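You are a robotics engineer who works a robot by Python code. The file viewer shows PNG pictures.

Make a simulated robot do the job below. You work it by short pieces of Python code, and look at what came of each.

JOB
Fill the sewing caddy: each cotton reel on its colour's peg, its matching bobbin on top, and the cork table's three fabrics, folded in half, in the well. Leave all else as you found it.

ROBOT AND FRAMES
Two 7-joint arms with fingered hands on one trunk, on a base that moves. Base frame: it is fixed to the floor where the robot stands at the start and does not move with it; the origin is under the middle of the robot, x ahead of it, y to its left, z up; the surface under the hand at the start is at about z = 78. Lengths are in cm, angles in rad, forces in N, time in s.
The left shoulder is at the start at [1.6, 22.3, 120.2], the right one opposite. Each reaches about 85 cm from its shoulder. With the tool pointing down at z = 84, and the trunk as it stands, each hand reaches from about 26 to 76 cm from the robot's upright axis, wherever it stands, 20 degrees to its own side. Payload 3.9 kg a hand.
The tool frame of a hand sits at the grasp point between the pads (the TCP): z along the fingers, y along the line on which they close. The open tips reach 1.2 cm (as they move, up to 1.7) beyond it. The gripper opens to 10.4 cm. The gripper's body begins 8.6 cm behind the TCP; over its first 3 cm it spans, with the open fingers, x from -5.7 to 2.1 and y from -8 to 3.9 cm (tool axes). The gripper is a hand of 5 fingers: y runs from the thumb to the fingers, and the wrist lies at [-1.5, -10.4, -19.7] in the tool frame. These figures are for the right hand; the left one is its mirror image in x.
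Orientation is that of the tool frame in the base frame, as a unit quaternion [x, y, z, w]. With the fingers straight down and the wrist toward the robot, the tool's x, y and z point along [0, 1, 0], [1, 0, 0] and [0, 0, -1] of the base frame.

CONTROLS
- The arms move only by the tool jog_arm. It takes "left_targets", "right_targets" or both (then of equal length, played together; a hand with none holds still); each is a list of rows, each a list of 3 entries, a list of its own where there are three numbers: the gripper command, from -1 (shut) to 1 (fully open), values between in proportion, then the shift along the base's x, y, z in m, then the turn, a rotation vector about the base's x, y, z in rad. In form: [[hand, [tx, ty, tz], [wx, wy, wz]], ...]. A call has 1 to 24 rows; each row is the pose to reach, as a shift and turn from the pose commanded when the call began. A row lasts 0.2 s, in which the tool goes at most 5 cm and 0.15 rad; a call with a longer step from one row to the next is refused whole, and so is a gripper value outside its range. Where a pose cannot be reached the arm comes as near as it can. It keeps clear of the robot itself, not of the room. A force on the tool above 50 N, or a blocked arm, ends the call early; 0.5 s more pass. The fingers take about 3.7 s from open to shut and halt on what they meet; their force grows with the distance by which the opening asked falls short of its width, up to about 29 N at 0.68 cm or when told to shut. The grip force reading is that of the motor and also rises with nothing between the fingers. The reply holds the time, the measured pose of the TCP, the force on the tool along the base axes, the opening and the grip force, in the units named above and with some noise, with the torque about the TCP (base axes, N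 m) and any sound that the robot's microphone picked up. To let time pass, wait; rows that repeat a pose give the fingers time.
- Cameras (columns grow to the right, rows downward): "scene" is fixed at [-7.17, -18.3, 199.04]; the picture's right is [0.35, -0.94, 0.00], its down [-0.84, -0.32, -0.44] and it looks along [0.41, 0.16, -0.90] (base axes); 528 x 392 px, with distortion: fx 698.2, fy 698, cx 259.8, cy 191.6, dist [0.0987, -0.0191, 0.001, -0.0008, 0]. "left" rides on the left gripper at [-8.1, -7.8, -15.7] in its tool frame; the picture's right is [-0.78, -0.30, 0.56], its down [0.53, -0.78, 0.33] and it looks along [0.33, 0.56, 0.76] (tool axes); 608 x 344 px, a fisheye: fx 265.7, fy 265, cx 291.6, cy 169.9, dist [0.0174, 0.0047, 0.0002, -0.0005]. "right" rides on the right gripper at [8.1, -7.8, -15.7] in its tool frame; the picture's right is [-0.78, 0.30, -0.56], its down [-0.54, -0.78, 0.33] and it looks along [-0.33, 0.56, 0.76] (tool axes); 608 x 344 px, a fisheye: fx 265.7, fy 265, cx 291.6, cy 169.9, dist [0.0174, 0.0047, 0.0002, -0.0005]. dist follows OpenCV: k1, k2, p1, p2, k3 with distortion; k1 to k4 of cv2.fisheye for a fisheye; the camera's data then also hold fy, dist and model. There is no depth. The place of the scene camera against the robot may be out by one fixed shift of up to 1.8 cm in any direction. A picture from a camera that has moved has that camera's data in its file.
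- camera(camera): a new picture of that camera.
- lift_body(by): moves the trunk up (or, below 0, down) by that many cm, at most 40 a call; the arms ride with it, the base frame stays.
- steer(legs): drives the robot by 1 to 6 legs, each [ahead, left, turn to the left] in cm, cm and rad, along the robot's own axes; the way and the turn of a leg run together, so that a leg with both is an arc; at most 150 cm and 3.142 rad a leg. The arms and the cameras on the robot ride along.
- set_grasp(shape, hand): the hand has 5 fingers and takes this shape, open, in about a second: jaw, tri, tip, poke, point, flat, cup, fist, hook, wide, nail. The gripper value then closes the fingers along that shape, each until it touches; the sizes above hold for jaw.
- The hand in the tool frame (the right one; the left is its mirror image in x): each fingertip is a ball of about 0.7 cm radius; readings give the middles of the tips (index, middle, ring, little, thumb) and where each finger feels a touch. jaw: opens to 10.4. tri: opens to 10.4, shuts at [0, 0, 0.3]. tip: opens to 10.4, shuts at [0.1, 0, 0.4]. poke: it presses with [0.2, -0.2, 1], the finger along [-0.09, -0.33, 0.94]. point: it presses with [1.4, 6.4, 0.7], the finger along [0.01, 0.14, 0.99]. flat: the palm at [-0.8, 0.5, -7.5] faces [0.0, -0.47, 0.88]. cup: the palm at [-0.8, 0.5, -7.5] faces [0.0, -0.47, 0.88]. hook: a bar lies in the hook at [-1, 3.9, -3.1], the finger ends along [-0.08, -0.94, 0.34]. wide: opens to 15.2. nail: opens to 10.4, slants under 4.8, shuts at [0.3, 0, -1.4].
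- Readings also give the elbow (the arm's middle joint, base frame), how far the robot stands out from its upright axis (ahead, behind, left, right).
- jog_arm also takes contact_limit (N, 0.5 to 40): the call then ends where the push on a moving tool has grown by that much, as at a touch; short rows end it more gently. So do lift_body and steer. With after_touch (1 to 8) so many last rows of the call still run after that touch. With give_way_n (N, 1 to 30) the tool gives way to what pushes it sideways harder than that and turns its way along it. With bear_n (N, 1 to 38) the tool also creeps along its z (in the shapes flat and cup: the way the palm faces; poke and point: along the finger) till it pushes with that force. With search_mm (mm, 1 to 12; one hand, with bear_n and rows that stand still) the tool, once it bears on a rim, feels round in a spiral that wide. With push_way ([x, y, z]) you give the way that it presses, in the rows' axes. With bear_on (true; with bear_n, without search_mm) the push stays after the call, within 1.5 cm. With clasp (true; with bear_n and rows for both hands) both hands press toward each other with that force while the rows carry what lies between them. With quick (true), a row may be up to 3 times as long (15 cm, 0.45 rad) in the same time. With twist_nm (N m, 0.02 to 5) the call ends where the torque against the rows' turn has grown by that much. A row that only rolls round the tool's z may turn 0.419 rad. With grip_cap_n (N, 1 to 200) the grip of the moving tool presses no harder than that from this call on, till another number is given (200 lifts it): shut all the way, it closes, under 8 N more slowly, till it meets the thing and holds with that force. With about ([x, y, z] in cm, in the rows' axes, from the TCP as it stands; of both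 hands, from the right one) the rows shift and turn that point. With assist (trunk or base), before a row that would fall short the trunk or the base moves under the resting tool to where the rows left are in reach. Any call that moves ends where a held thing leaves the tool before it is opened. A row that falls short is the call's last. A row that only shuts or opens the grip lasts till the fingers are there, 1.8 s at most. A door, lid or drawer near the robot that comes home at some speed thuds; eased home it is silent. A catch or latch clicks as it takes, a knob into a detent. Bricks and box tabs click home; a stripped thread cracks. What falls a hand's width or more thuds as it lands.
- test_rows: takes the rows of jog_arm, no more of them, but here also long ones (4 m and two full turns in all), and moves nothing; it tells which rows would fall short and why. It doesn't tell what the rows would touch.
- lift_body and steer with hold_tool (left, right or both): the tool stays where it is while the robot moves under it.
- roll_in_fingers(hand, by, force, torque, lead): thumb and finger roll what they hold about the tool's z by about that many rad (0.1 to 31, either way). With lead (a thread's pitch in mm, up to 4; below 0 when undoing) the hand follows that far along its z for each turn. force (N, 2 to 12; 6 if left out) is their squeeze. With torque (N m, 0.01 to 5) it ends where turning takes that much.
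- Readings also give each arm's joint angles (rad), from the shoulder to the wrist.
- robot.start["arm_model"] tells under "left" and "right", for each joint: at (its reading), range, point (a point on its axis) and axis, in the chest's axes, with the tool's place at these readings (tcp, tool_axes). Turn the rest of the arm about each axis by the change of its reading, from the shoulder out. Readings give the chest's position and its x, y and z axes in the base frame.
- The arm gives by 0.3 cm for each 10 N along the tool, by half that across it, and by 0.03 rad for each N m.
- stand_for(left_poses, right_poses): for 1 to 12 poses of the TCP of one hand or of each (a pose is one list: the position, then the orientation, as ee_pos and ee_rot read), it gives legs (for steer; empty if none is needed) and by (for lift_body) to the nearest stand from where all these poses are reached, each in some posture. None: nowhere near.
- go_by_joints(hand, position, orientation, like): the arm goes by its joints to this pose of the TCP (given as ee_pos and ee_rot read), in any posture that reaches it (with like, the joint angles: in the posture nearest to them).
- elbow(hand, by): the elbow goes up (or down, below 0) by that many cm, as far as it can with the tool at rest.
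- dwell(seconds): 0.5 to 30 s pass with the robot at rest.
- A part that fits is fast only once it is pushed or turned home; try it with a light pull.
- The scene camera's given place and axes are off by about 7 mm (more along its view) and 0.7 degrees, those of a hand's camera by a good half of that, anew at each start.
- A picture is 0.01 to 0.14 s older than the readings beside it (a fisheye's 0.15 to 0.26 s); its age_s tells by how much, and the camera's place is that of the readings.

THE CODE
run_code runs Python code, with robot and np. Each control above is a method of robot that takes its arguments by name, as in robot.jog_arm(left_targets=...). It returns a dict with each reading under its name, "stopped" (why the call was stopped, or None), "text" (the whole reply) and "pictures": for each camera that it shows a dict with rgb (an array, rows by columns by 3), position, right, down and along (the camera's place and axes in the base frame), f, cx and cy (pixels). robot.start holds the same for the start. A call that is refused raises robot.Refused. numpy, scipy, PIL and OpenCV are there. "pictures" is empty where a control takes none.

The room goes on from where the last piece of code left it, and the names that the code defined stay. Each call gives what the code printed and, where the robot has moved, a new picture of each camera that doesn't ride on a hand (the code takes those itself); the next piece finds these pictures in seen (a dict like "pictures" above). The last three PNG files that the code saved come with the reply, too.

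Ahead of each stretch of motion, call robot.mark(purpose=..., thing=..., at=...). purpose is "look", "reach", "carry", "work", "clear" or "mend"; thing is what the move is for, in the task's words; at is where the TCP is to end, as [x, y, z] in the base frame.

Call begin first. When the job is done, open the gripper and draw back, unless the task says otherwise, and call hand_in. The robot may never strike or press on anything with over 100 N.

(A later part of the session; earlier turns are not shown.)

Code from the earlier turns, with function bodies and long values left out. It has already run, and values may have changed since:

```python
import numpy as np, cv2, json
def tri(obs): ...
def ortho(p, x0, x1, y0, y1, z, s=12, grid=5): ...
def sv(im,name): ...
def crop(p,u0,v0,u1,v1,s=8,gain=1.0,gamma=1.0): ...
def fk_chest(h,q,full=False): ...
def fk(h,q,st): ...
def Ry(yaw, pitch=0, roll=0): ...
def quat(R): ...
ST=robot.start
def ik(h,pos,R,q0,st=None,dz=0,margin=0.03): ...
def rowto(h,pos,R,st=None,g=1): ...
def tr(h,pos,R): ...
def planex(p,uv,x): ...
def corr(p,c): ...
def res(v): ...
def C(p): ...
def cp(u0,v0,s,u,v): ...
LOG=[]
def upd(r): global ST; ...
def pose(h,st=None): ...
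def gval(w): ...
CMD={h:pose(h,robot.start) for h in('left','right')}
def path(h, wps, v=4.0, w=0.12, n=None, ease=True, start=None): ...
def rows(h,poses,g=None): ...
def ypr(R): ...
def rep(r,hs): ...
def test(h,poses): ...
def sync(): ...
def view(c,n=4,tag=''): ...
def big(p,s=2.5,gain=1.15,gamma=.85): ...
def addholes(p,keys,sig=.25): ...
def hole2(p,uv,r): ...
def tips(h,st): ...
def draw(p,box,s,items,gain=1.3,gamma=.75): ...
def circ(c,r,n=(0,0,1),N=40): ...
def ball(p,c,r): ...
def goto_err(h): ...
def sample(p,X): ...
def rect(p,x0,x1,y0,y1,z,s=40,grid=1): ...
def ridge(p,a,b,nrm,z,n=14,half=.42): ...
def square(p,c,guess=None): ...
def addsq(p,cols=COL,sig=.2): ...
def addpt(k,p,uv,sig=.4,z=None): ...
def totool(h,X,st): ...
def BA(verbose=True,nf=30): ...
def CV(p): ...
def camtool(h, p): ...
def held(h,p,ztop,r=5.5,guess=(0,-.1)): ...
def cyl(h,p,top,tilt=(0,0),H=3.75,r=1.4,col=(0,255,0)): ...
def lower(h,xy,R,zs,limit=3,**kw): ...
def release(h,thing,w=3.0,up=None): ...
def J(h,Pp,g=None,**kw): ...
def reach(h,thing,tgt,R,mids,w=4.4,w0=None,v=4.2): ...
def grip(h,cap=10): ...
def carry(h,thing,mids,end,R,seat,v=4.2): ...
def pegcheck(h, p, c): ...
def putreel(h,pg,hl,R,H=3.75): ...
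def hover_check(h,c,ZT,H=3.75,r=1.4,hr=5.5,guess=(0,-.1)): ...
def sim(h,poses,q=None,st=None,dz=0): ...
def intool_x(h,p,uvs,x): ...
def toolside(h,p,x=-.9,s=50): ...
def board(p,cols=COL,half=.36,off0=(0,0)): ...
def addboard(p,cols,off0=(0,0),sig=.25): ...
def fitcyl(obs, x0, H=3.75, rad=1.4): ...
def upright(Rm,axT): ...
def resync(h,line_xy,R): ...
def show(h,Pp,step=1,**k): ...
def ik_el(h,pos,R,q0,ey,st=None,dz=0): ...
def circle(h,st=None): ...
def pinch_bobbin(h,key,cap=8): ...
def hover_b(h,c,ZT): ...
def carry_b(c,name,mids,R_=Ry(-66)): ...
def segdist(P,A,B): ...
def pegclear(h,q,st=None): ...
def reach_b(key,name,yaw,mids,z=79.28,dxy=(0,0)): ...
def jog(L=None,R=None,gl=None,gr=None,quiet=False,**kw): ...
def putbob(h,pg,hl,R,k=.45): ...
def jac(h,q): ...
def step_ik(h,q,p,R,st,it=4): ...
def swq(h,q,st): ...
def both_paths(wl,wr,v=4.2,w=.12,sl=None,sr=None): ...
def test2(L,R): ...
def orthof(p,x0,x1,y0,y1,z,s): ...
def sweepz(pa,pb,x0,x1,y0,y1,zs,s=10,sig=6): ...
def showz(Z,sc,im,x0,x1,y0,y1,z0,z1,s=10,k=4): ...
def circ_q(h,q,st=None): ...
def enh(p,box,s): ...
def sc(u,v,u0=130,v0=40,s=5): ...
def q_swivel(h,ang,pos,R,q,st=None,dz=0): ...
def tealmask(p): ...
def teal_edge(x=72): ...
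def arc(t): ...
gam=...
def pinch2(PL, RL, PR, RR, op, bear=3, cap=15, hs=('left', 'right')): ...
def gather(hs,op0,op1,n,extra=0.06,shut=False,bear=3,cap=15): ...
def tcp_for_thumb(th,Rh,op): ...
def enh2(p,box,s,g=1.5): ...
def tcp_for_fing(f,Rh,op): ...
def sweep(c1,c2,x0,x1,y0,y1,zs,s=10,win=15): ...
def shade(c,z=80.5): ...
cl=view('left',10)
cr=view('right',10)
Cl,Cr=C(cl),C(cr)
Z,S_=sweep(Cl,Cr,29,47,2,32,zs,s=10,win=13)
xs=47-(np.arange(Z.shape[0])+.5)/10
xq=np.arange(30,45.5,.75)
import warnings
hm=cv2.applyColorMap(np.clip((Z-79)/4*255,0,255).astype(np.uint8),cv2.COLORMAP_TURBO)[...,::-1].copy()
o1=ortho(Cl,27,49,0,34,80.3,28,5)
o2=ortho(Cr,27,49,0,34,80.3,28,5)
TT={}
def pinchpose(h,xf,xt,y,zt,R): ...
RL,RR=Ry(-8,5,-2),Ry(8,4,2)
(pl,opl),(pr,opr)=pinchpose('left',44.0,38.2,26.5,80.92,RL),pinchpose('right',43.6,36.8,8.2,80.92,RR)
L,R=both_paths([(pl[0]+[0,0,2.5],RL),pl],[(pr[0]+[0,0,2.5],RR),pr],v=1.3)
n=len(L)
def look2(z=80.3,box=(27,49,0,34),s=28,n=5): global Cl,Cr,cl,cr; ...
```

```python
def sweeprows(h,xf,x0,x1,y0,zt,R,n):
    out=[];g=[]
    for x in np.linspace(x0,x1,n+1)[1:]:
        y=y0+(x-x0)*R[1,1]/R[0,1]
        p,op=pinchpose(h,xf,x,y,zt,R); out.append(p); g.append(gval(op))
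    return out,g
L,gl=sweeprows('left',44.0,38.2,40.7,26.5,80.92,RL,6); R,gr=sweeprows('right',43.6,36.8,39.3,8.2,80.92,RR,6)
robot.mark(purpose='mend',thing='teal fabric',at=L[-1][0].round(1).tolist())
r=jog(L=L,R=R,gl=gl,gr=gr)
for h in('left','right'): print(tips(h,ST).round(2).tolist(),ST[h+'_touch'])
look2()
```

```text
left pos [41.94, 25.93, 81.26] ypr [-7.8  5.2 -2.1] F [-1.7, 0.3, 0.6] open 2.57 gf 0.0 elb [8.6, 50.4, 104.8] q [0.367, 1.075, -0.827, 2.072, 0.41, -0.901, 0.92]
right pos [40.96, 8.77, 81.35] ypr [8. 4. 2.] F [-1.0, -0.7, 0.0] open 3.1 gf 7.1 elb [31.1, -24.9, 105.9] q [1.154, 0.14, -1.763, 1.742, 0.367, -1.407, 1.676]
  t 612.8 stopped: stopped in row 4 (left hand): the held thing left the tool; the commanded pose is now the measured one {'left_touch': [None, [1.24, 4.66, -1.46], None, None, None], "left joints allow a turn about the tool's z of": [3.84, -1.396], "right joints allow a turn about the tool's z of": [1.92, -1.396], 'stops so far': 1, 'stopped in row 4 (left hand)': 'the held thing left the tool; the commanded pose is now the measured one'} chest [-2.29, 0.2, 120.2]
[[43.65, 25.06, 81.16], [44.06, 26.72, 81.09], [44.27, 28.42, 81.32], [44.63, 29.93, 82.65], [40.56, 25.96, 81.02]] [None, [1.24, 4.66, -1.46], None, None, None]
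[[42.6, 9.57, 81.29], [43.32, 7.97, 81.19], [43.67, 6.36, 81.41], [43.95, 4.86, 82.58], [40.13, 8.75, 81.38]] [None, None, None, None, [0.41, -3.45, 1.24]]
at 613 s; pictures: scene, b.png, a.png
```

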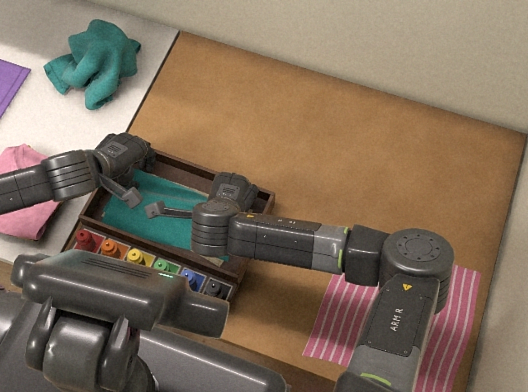

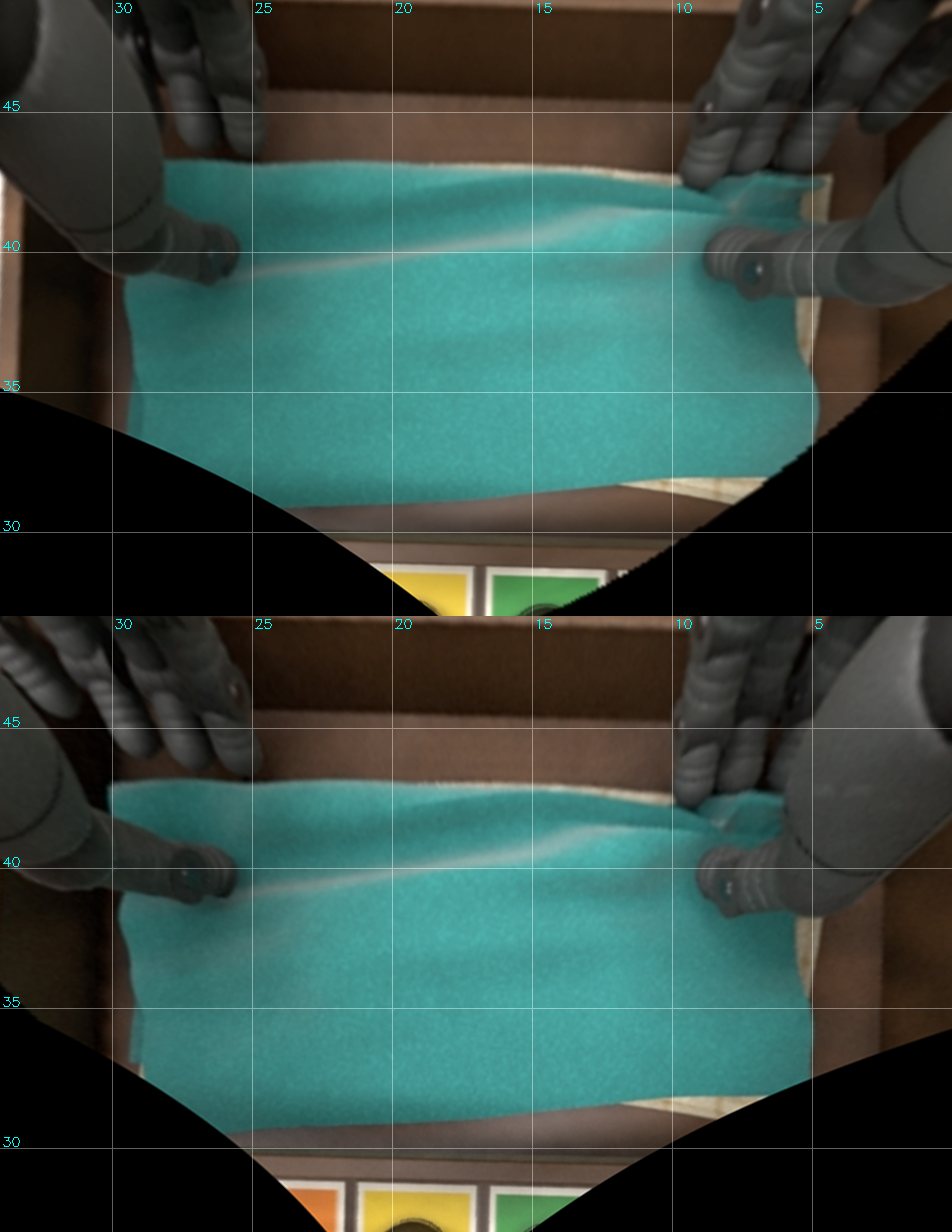

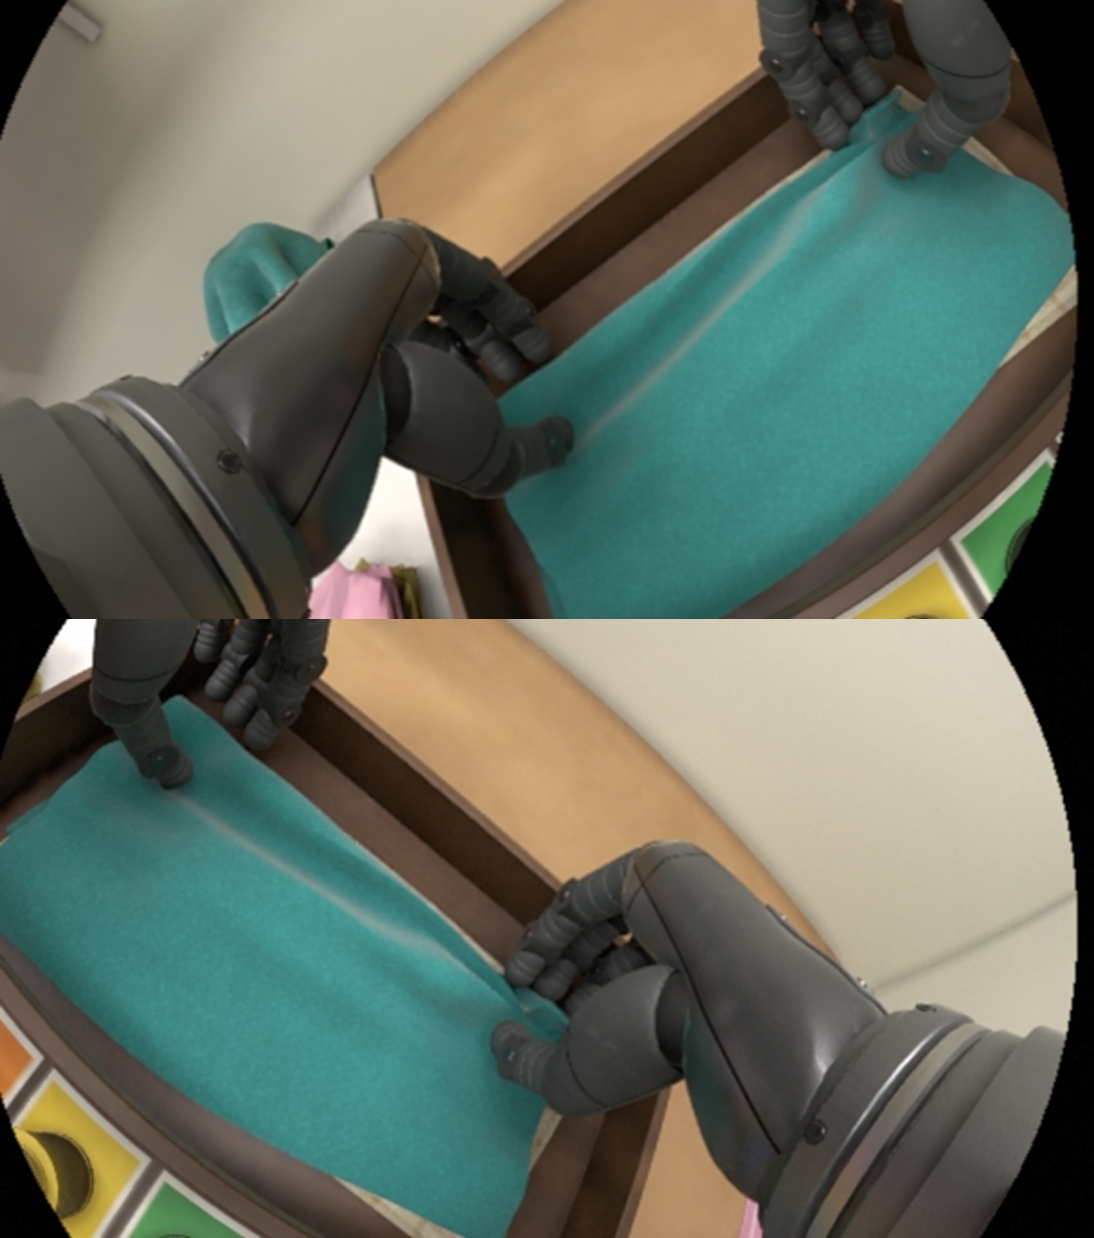

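```python
pl0,pr0=CMD['left'][0],CMD['right'][0]
L=[(pl0+np.array([.55,-.07,-.03])*f,RL) for f in (.15,.4,.7,.9,1,1,1)]
R=[(pr0+np.array([.9,.1,-.1])*f,RR) for f in (.25,.5,.75,1,1,1,1)]
robot.mark(purpose='mend',thing='teal fabric',at=L[-1][0].round(1).tolist())
r=jog(L=L,R=R,gl=-1,gr=-1,grip_cap_n=15)
for h in('left','right'): print(tips(h,ST).round(2).tolist(),ST[h+'_touch'])
look2()
```

```text
left pos [42.45, 25.88, 81.25] ypr [-7.8  5.3 -2. ] F [0.2, 0.3, 0.9] open 0.0 gf 14.7 elb [8.9, 50.2, 104.5] q [0.38, 1.063, -0.829, 2.056, 0.419, -0.904, 0.906]
right pos [41.84, 8.86, 81.27] ypr [8. 4. 2.] F [-1.7, -0.7, 0.1] open 0.74 gf 15.0 elb [31.1, -24.8, 106.0] q [1.155, 0.138, -1.754, 1.712, 0.374, -1.384, 1.658]
  t 615.6 stopped: None {'left_mean force': [0.06, 0.15, 1.2], 'right_mean force': [-1.6, -0.51, 0.17], "left joints allow a turn about the tool's z of": [3.665, -1.396], "right joints allow a turn about the tool's z of": [1.92, -1.222], 'stops so far': 1} chest [-2.31, 0.2, 120.2]
[[42.75, 25.21, 80.9], [42.77, 26.85, 80.82], [42.78, 28.65, 81.02], [43.1, 30.19, 82.29], [41.78, 25.94, 80.76]] [None, [1.24, 4.66, -1.46], None, None, None]
[[42.7, 9.83, 81.02], [42.94, 7.75, 80.97], [42.77, 6.24, 81.15], [43.08, 4.63, 82.32], [41.57, 8.97, 81.28]] [None, None, None, None, [0.41, -3.45, 1.24]]
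at 616 s; pictures: scene, b.png, a.png
```

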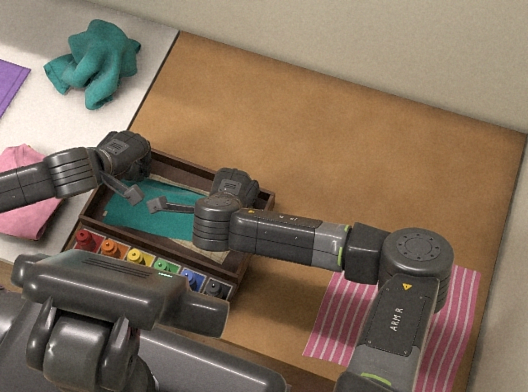

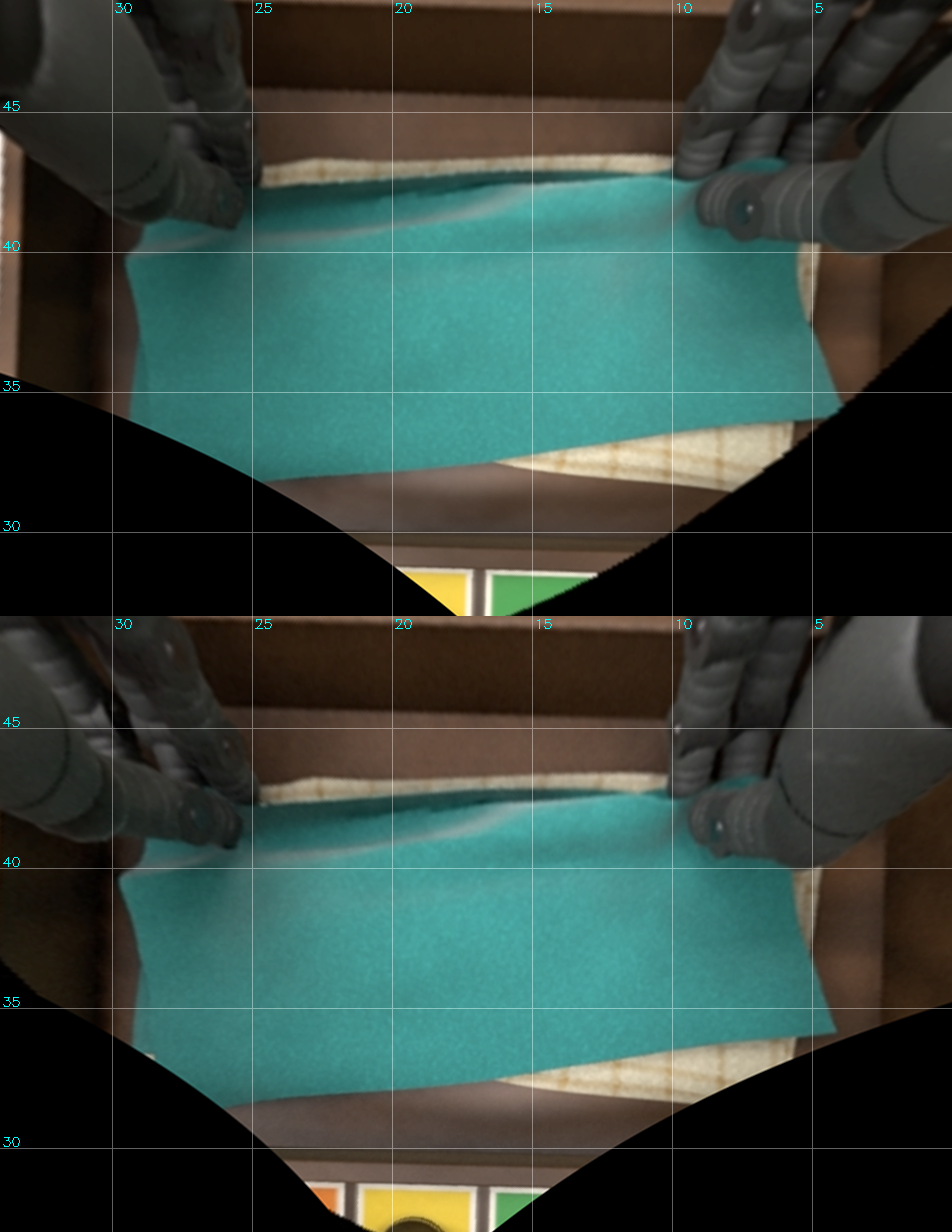

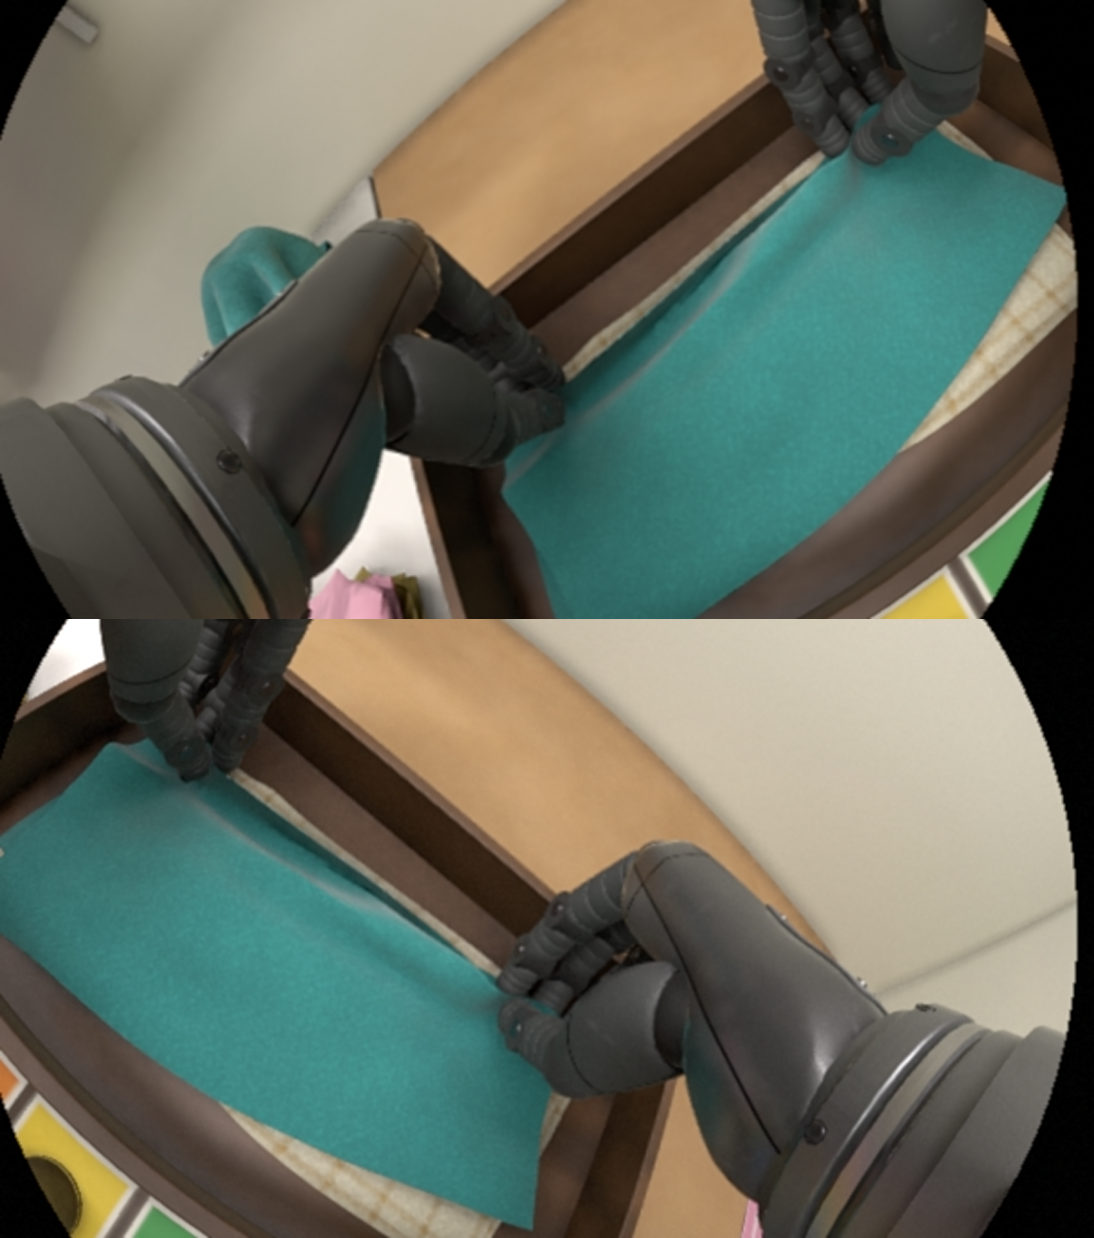

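```python
def prof(ys,xq=np.arange(31,45,.5),win=11,box=(29,47,2,32),zs=np.arange(78.6,85,.05),n=12):
    global cl,cr,Cl,Cr,Z,S_
    cl=view('left',n); cr=view('right',n); Cl,Cr=C(cl),C(cr)
    Z,S_=sweep(Cl,Cr,*box,zs,s=10,win=win); xs=box[1]-(np.arange(Z.shape[0])+.5)/10
    print('x ',' '.join('%5.1f'%x for x in xq))
    for y in ys:
        j=int((box[3]-y)*10); zz=np.nanmedian(np.where(S_[:,j-5:j+5]>.35,Z[:,j-5:j+5],np.nan),1)
        print('%2d'%y,' '.join('%5.2f'%(np.nanmedian(zz[np.abs(xs-x)<.2])-80) for x in xq))
    hm=cv2.applyColorMap(np.clip((Z-79.3)/3.5*255,0,255).astype(np.uint8),cv2.COLORMAP_TURBO)[...,::-1].copy(); hm[S_<.35]=0
    sv(cv2.resize(hm,None,fx=3,fy=3,interpolation=cv2.INTER_NEAREST),'c.png')
prof((7,8,9,10,12,14,16,18,20,22,24,26,28))
sv(enh2(cl,(400,20,608,190),5),'a.png'); sv(enh2(cr,(0,20,200,190),5),'b.png')
```

```text
x   31.0  31.5  32.0  32.5  33.0  33.5  34.0  34.5  35.0  35.5  36.0  36.5  37.0  37.5  38.0  38.5  39.0  39.5  40.0  40.5  41.0  41.5  42.0  42.5  43.0  43.5  44.0  44.5
 7   nan   nan   nan -0.10 -0.15  0.04  0.20  0.20  0.87  0.85  0.81  0.65  0.46  0.40  0.41  0.55  0.47  0.31  0.12 -0.16 -0.98   nan  1.97  1.90  1.90  2.86  3.45  3.42
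 8  3.67   nan  0.09  0.02  0.05  0.05  0.05  0.76  0.72  0.64  0.59  0.44  0.32  0.26  0.25  0.25  0.25  0.25  0.89  0.65   nan -1.40  1.92  1.95  1.97  1.94  3.27  3.41
 9 -1.30 -1.30 -0.01  0.14  0.12  0.10  0.11  0.30  0.42  0.41  0.26  0.20  0.20  0.10  0.06  0.25  0.25  0.15  0.10  1.00 -1.40  1.87  1.67  1.67  1.95  2.85  3.86  3.65
10 -1.30  0.10  0.10  0.10  0.10 -0.00 -0.05  0.30  0.25  0.20  0.16  0.16  0.20  0.20  0.20  0.25  0.25  0.30  0.30  1.12  1.20  1.20  1.10  0.90  0.90  3.22 -1.19 -1.40
12  1.94  4.80  4.87 -0.10 -0.10 -0.10  0.09  0.10  0.11  0.15  0.20  0.27  0.37  0.42  0.45  0.45  0.52  0.55  0.64  0.10 -0.25  0.57 -0.05 -0.70 -1.13 -1.28 -1.40 -1.40
14  3.00  4.87  4.40 -0.09 -0.28 -0.45  0.14  0.20  0.20  0.20  0.30  0.45  0.65  1.00  1.02  1.15  1.20  1.19  1.20  1.45  1.00  0.35 -0.33 -0.70 -1.00 -1.33 -1.40 -1.40
16  1.16  2.12  2.06  1.95  0.59  0.30  0.30  0.25  0.29  0.40   nan   nan   nan   nan  1.40  1.40  1.40  1.45  1.74  1.35  0.92  0.56  0.05 -0.33 -0.66 -1.20 -1.40 -1.40
18 -1.40 -1.40 -1.40 -1.40  0.25  0.25  0.30  0.30  0.30   nan   nan  1.35  1.35  1.47  1.50  1.47  1.40  1.72  1.57  0.97  0.55  0.30  0.07 -0.30 -0.68 -1.00 -1.31 -1.40
20 -1.38 -1.40 -1.40 -1.40  0.12  0.15  0.16  0.41  0.56   nan   nan   nan   nan   nan   nan   nan  1.60  1.35  0.75  0.24 -0.10 -0.15 -0.20 -0.55 -0.85 -1.26 -1.40 -1.40
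22 -1.40 -1.40 -1.40 -1.40 -0.70 -0.00 -0.00  0.30  0.35   nan   nan   nan   nan   nan   nan  2.85  1.62  1.20  0.54 -0.16 -0.68 -1.14 -0.68 -0.99 -1.38 -1.40 -1.40 -0.65
24 -1.40 -1.40 -1.40 -1.40 -0.06  0.05  0.17  0.25  0.25  0.25  0.37  0.45   nan  1.15  5.00  4.82  1.17  0.91  0.26 -0.33 -1.08 -1.40 -0.95 -1.38 -1.40 -1.40 -1.33 -1.33
26   nan -1.40 -1.40 -0.20 -0.16 -0.11   nan   nan   nan   nan   nan   nan   nan   nan   nan  0.47  0.55  0.45  0.21  0.26  0.20  0.07  2.35  2.22  1.92  4.35  4.31   nan
28   nan   nan   nan   nan   nan   nan  2.10  1.47  0.10  0.10  0.19  0.41  0.54  0.64  0.72  0.90  0.79 -0.06 -0.69 -1.01 -1.40  0.49  0.42  3.25   nan   nan   nan   nan
at 616 s; pictures: c.png, a.png, b.png
```

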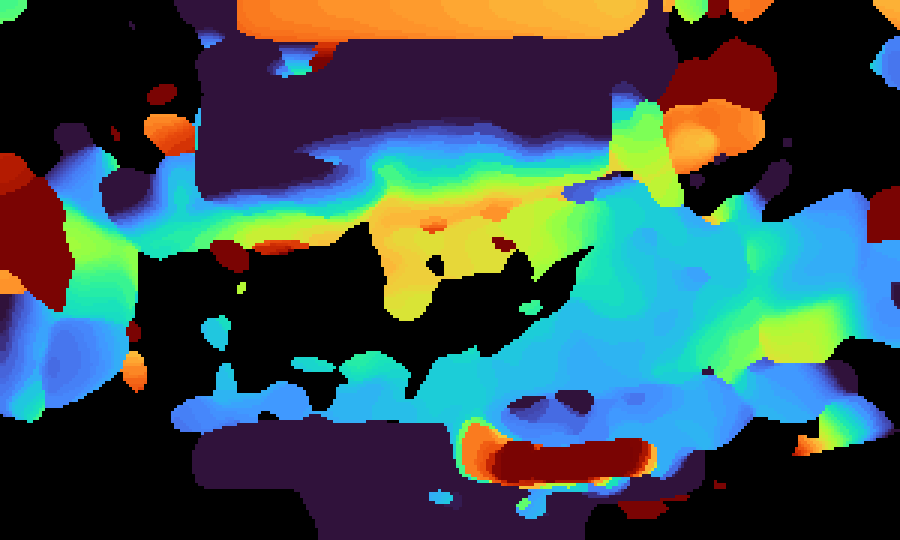

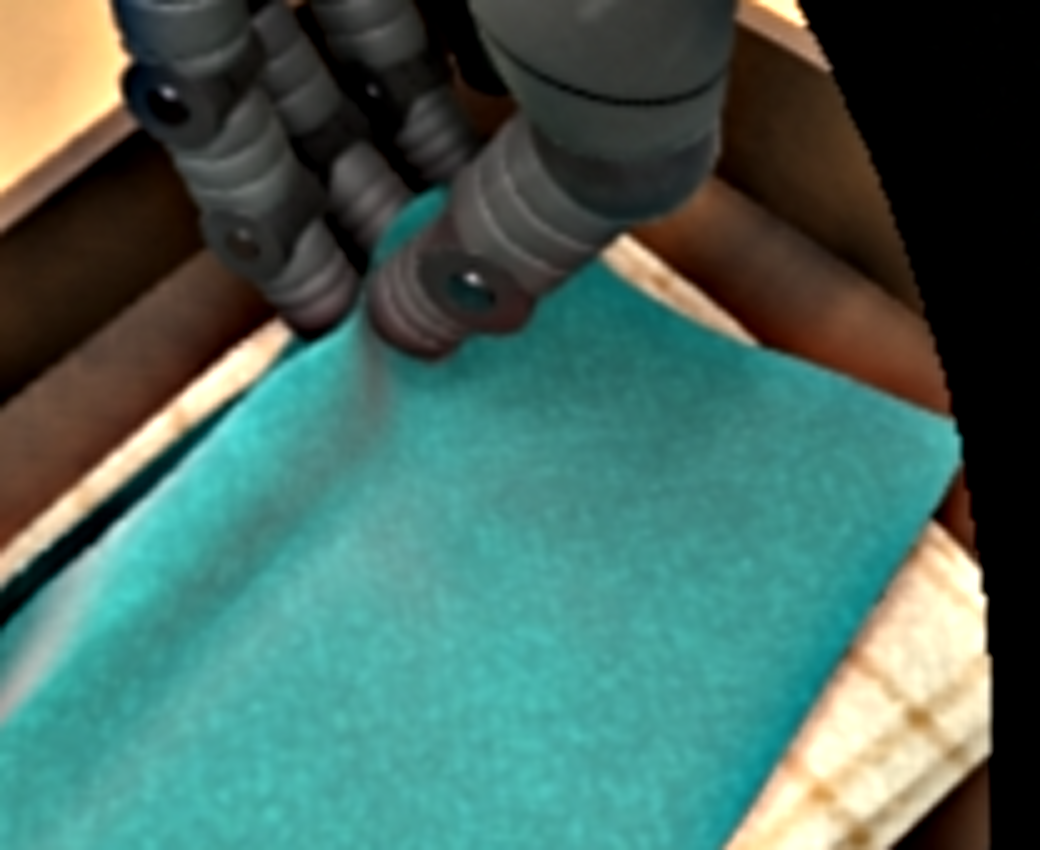

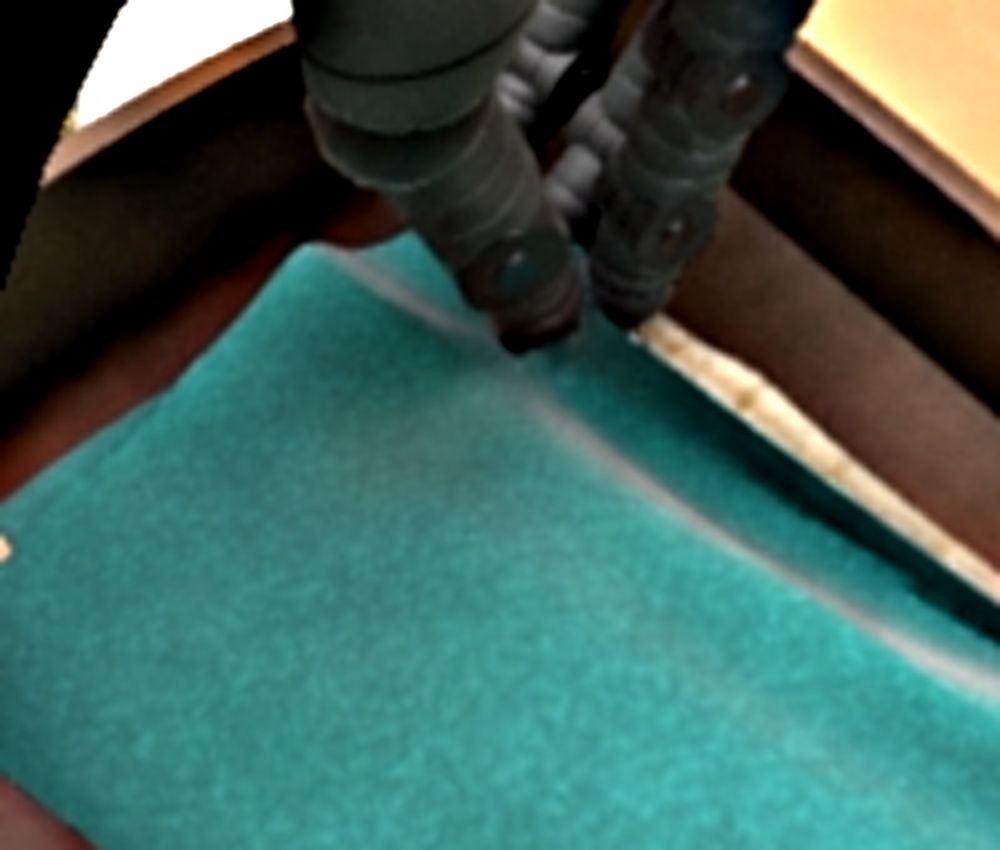

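```python
pl0,pr0=CMD['left'][0],CMD['right'][0]
dl=[(0,.2),(0,.5),(0,.8),(.05,1.1),(.1,1.5),(.3,2.1),(.7,2.9),(1.1,3.9),(1.2,5.2),(1.0,6.2)]
dr=[(.3,.3),(.6,.7),(.8,1.1),(.9,1.4),(1.0,1.8),(1.2,2.3),(1.6,3.0),(2.0,3.9),(2.0,5.2),(1.6,6.2)]
L=[(pl0+np.array([a,0,b]),RL) for a,b in dl]; R=[(pr0+np.array([a,-.05*b,b]),RR) for a,b in dr]
gl=[gval(w) for w in (.5,1,1.3,1.6,1.9,2.2,2.6,3,3.4,3.5)]
gr=[-1,-1]+[gval(w) for w in (1.3,1.7,2,2.3,2.6,3,3.4,3.5)]
print(test2(L,R))
robot.mark(purpose='clear',thing='teal fabric',at=L[-1][0].round(1).tolist())
r=jog(L=L,R=R,gl=gl,gr=gr)
look2()
```

```text
every row is in reach
left pos [43.37, 25.88, 87.41] ypr [-7.8  5.3 -2. ] F [0.5, 0.0, 0.3] open 3.38 gf 0.1 elb [10.1, 51.01, 106.7] q [0.494, 1.108, -0.782, 2.142, 0.579, -1.028, 0.86]
right pos [43.43, 8.55, 87.46] ypr [8. 4. 2.] F [-1.3, -0.5, -0.5] open 3.35 gf 0.0 elb [32.4, -25.6, 109.4] q [1.26, 0.161, -1.669, 1.78, 0.497, -1.445, 1.595]
  t 618.0 stopped: None {"left joints allow a turn about the tool's z of": [3.665, -2.094], "right joints allow a turn about the tool's z of": [1.92, -1.047], 'stops so far': 1} chest [-2.3, 0.2, 120.21]
at 618 s; pictures: scene, b.png, a.png
```

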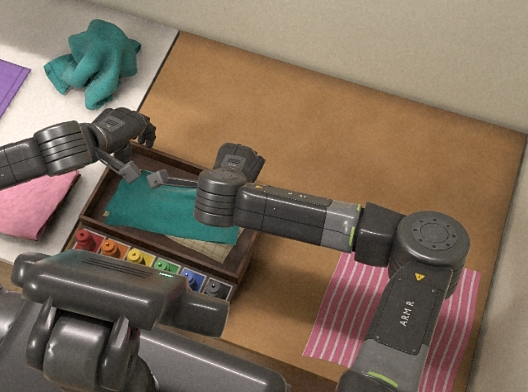

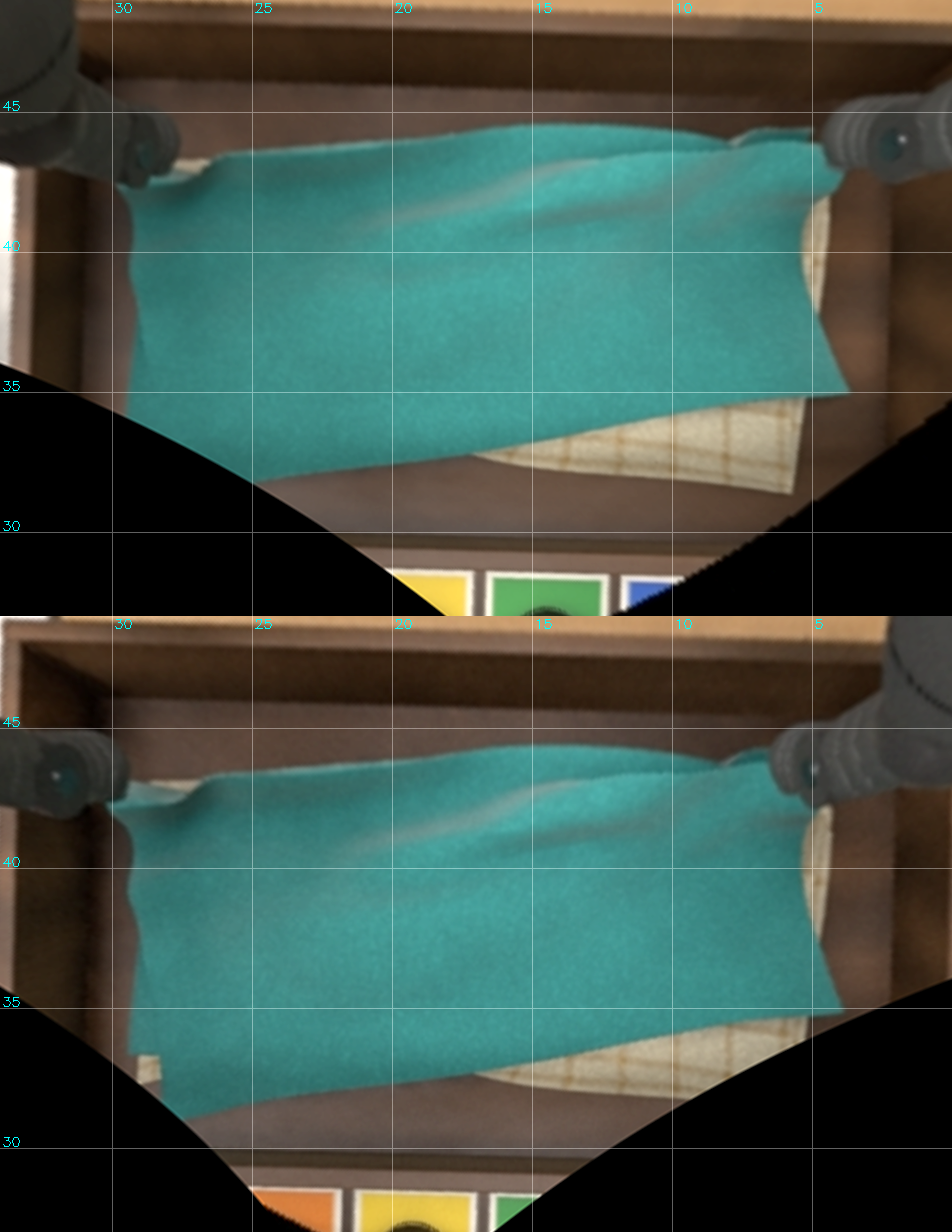

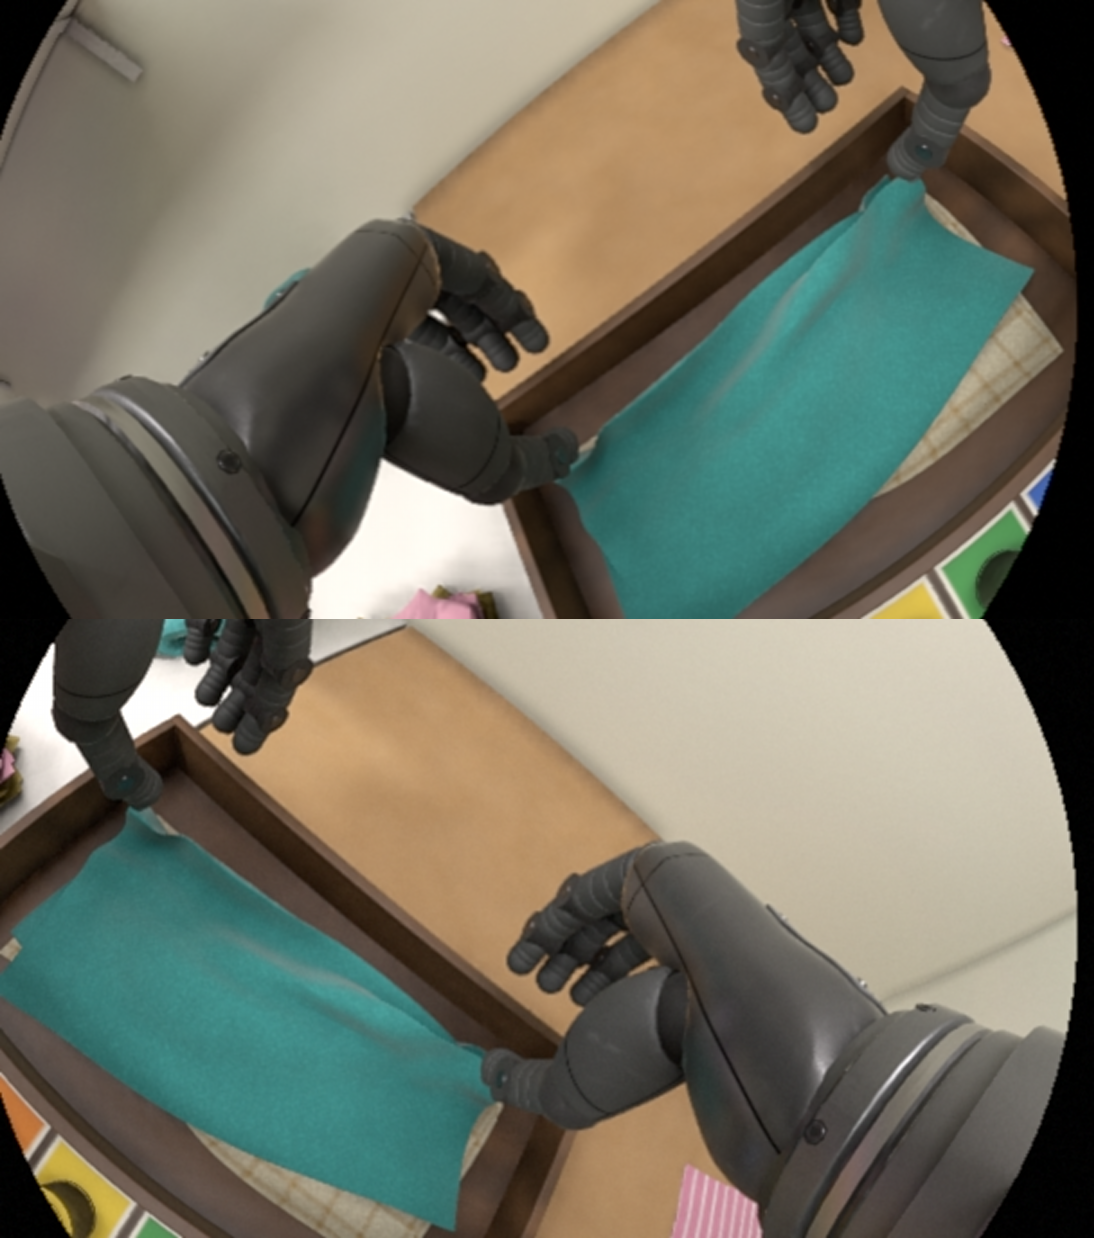

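```python
prof((6,7,8,9,10,12,14,16,18,20,22,24,26,28),n=16,xq=np.arange(32,45.5,.5))
cs=view('scene',16)
sv(enh2(cs,(150,190,270,280),9,1.4),'a.png'); sv(enh2(cl,(440,60,608,220),6),'b.png')
```

```text
x   32.0  32.5  33.0  33.5  34.0  34.5  35.0  35.5  36.0  36.5  37.0  37.5  38.0  38.5  39.0  39.5  40.0  40.5  41.0  41.5  42.0  42.5  43.0  43.5  44.0  44.5  45.0
 6   nan   nan   nan -0.05 -0.05 -0.05 -0.08 -0.08  1.00  0.87  0.45  0.29  0.22  0.24  0.20  0.17  0.16  0.25  0.35  0.27  2.89  4.65  4.25  3.92  4.66  5.00  4.95
 7   nan -0.15 -0.18 -0.06  0.15  0.22  0.47  0.55  0.60  0.60  0.57  0.55  0.64  0.65  0.49  0.30  0.30  0.34  0.77  0.66  3.85  1.84  4.90  4.97  5.00  5.00  5.00
 8   nan  0.05 -0.01 -0.05 -0.14 -0.08  0.05  0.41  0.45  0.37  0.35   nan  0.22  0.17  0.26  0.30  0.34  0.52 -1.40  2.02  1.59  1.06 -0.43  3.41  5.00  5.00  5.00
 9  1.60  1.14  0.14 -0.03 -0.10  1.36 -0.00  0.35  0.32  0.22  0.12  0.10   nan   nan   nan   nan  0.62  0.60  1.40  2.15  1.76  0.92  2.52  5.00  5.00  5.00  5.00
10  2.10  2.20  0.06 -0.01 -1.40 -1.40 -1.40  0.35  0.22  0.10  0.10  0.10   nan  0.14  0.05  0.07  0.67  0.55  1.65  1.87  3.87  3.80  5.00  4.64  3.70  2.82  2.07
12  3.55  3.50  3.34 -0.24 -1.40 -1.40 -0.09 -0.05  0.16  0.20  0.25  0.37  0.57  0.57  0.55  4.75  4.84  5.00  1.29  5.00  5.00  4.99  5.00  4.60  3.82  3.07  2.22
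14  3.17  3.22  1.45 -0.89 -1.40  0.15  0.20   nan   nan   nan   nan   nan   nan  1.10  1.15  4.95  4.16  2.02  0.36 -0.86  1.80  5.00  5.00  4.80  3.92  3.11  2.31
16  2.15  2.02  1.95  1.34  0.15  0.20  0.15   nan   nan   nan   nan   nan   nan   nan  4.70  3.45  1.60  1.36  1.37  1.57  0.87  0.01  5.00  4.85  3.97  3.22  2.45
18 -1.40 -1.40  1.85  1.85   nan   nan   nan   nan   nan   nan   nan   nan   nan   nan   nan   nan  2.45  2.11  1.70  0.29 -0.78 -1.40  5.00  4.72  4.07  3.32  2.55
20 -1.40 -1.40   nan   nan  0.15   nan   nan   nan   nan   nan   nan   nan   nan   nan   nan   nan  1.50  1.31  0.11 -0.53 -1.40  1.80  5.00  4.80  4.22  3.42  2.67
22   nan   nan   nan   nan   nan   nan   nan   nan   nan   nan   nan   nan   nan   nan   nan   nan   nan   nan  0.60  0.79  0.75  5.00  5.00  4.95  4.17  3.47  2.67
24 -1.40   nan   nan   nan   nan   nan   nan   nan   nan   nan   nan   nan   nan   nan   nan   nan   nan   nan   nan  1.42  0.75  5.00  4.97  4.95  4.42  3.62  2.90
26   nan -0.09 -0.29 -0.34   nan   nan   nan   nan   nan   nan   nan   nan   nan   nan  0.70  0.85  2.05  2.21  1.54  1.06  0.72  0.60  4.95  4.95  4.32  3.60  2.95
28   nan   nan   nan   nan   nan   nan   nan   nan  0.22  0.49  0.50  0.45  0.40  0.50  0.67  0.66  0.55  0.60  0.49 -0.39 -1.03 -1.35 -1.25 -1.15 -0.06  3.26  2.75
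at 618 s; pictures: c.png, a.png, b.png
```

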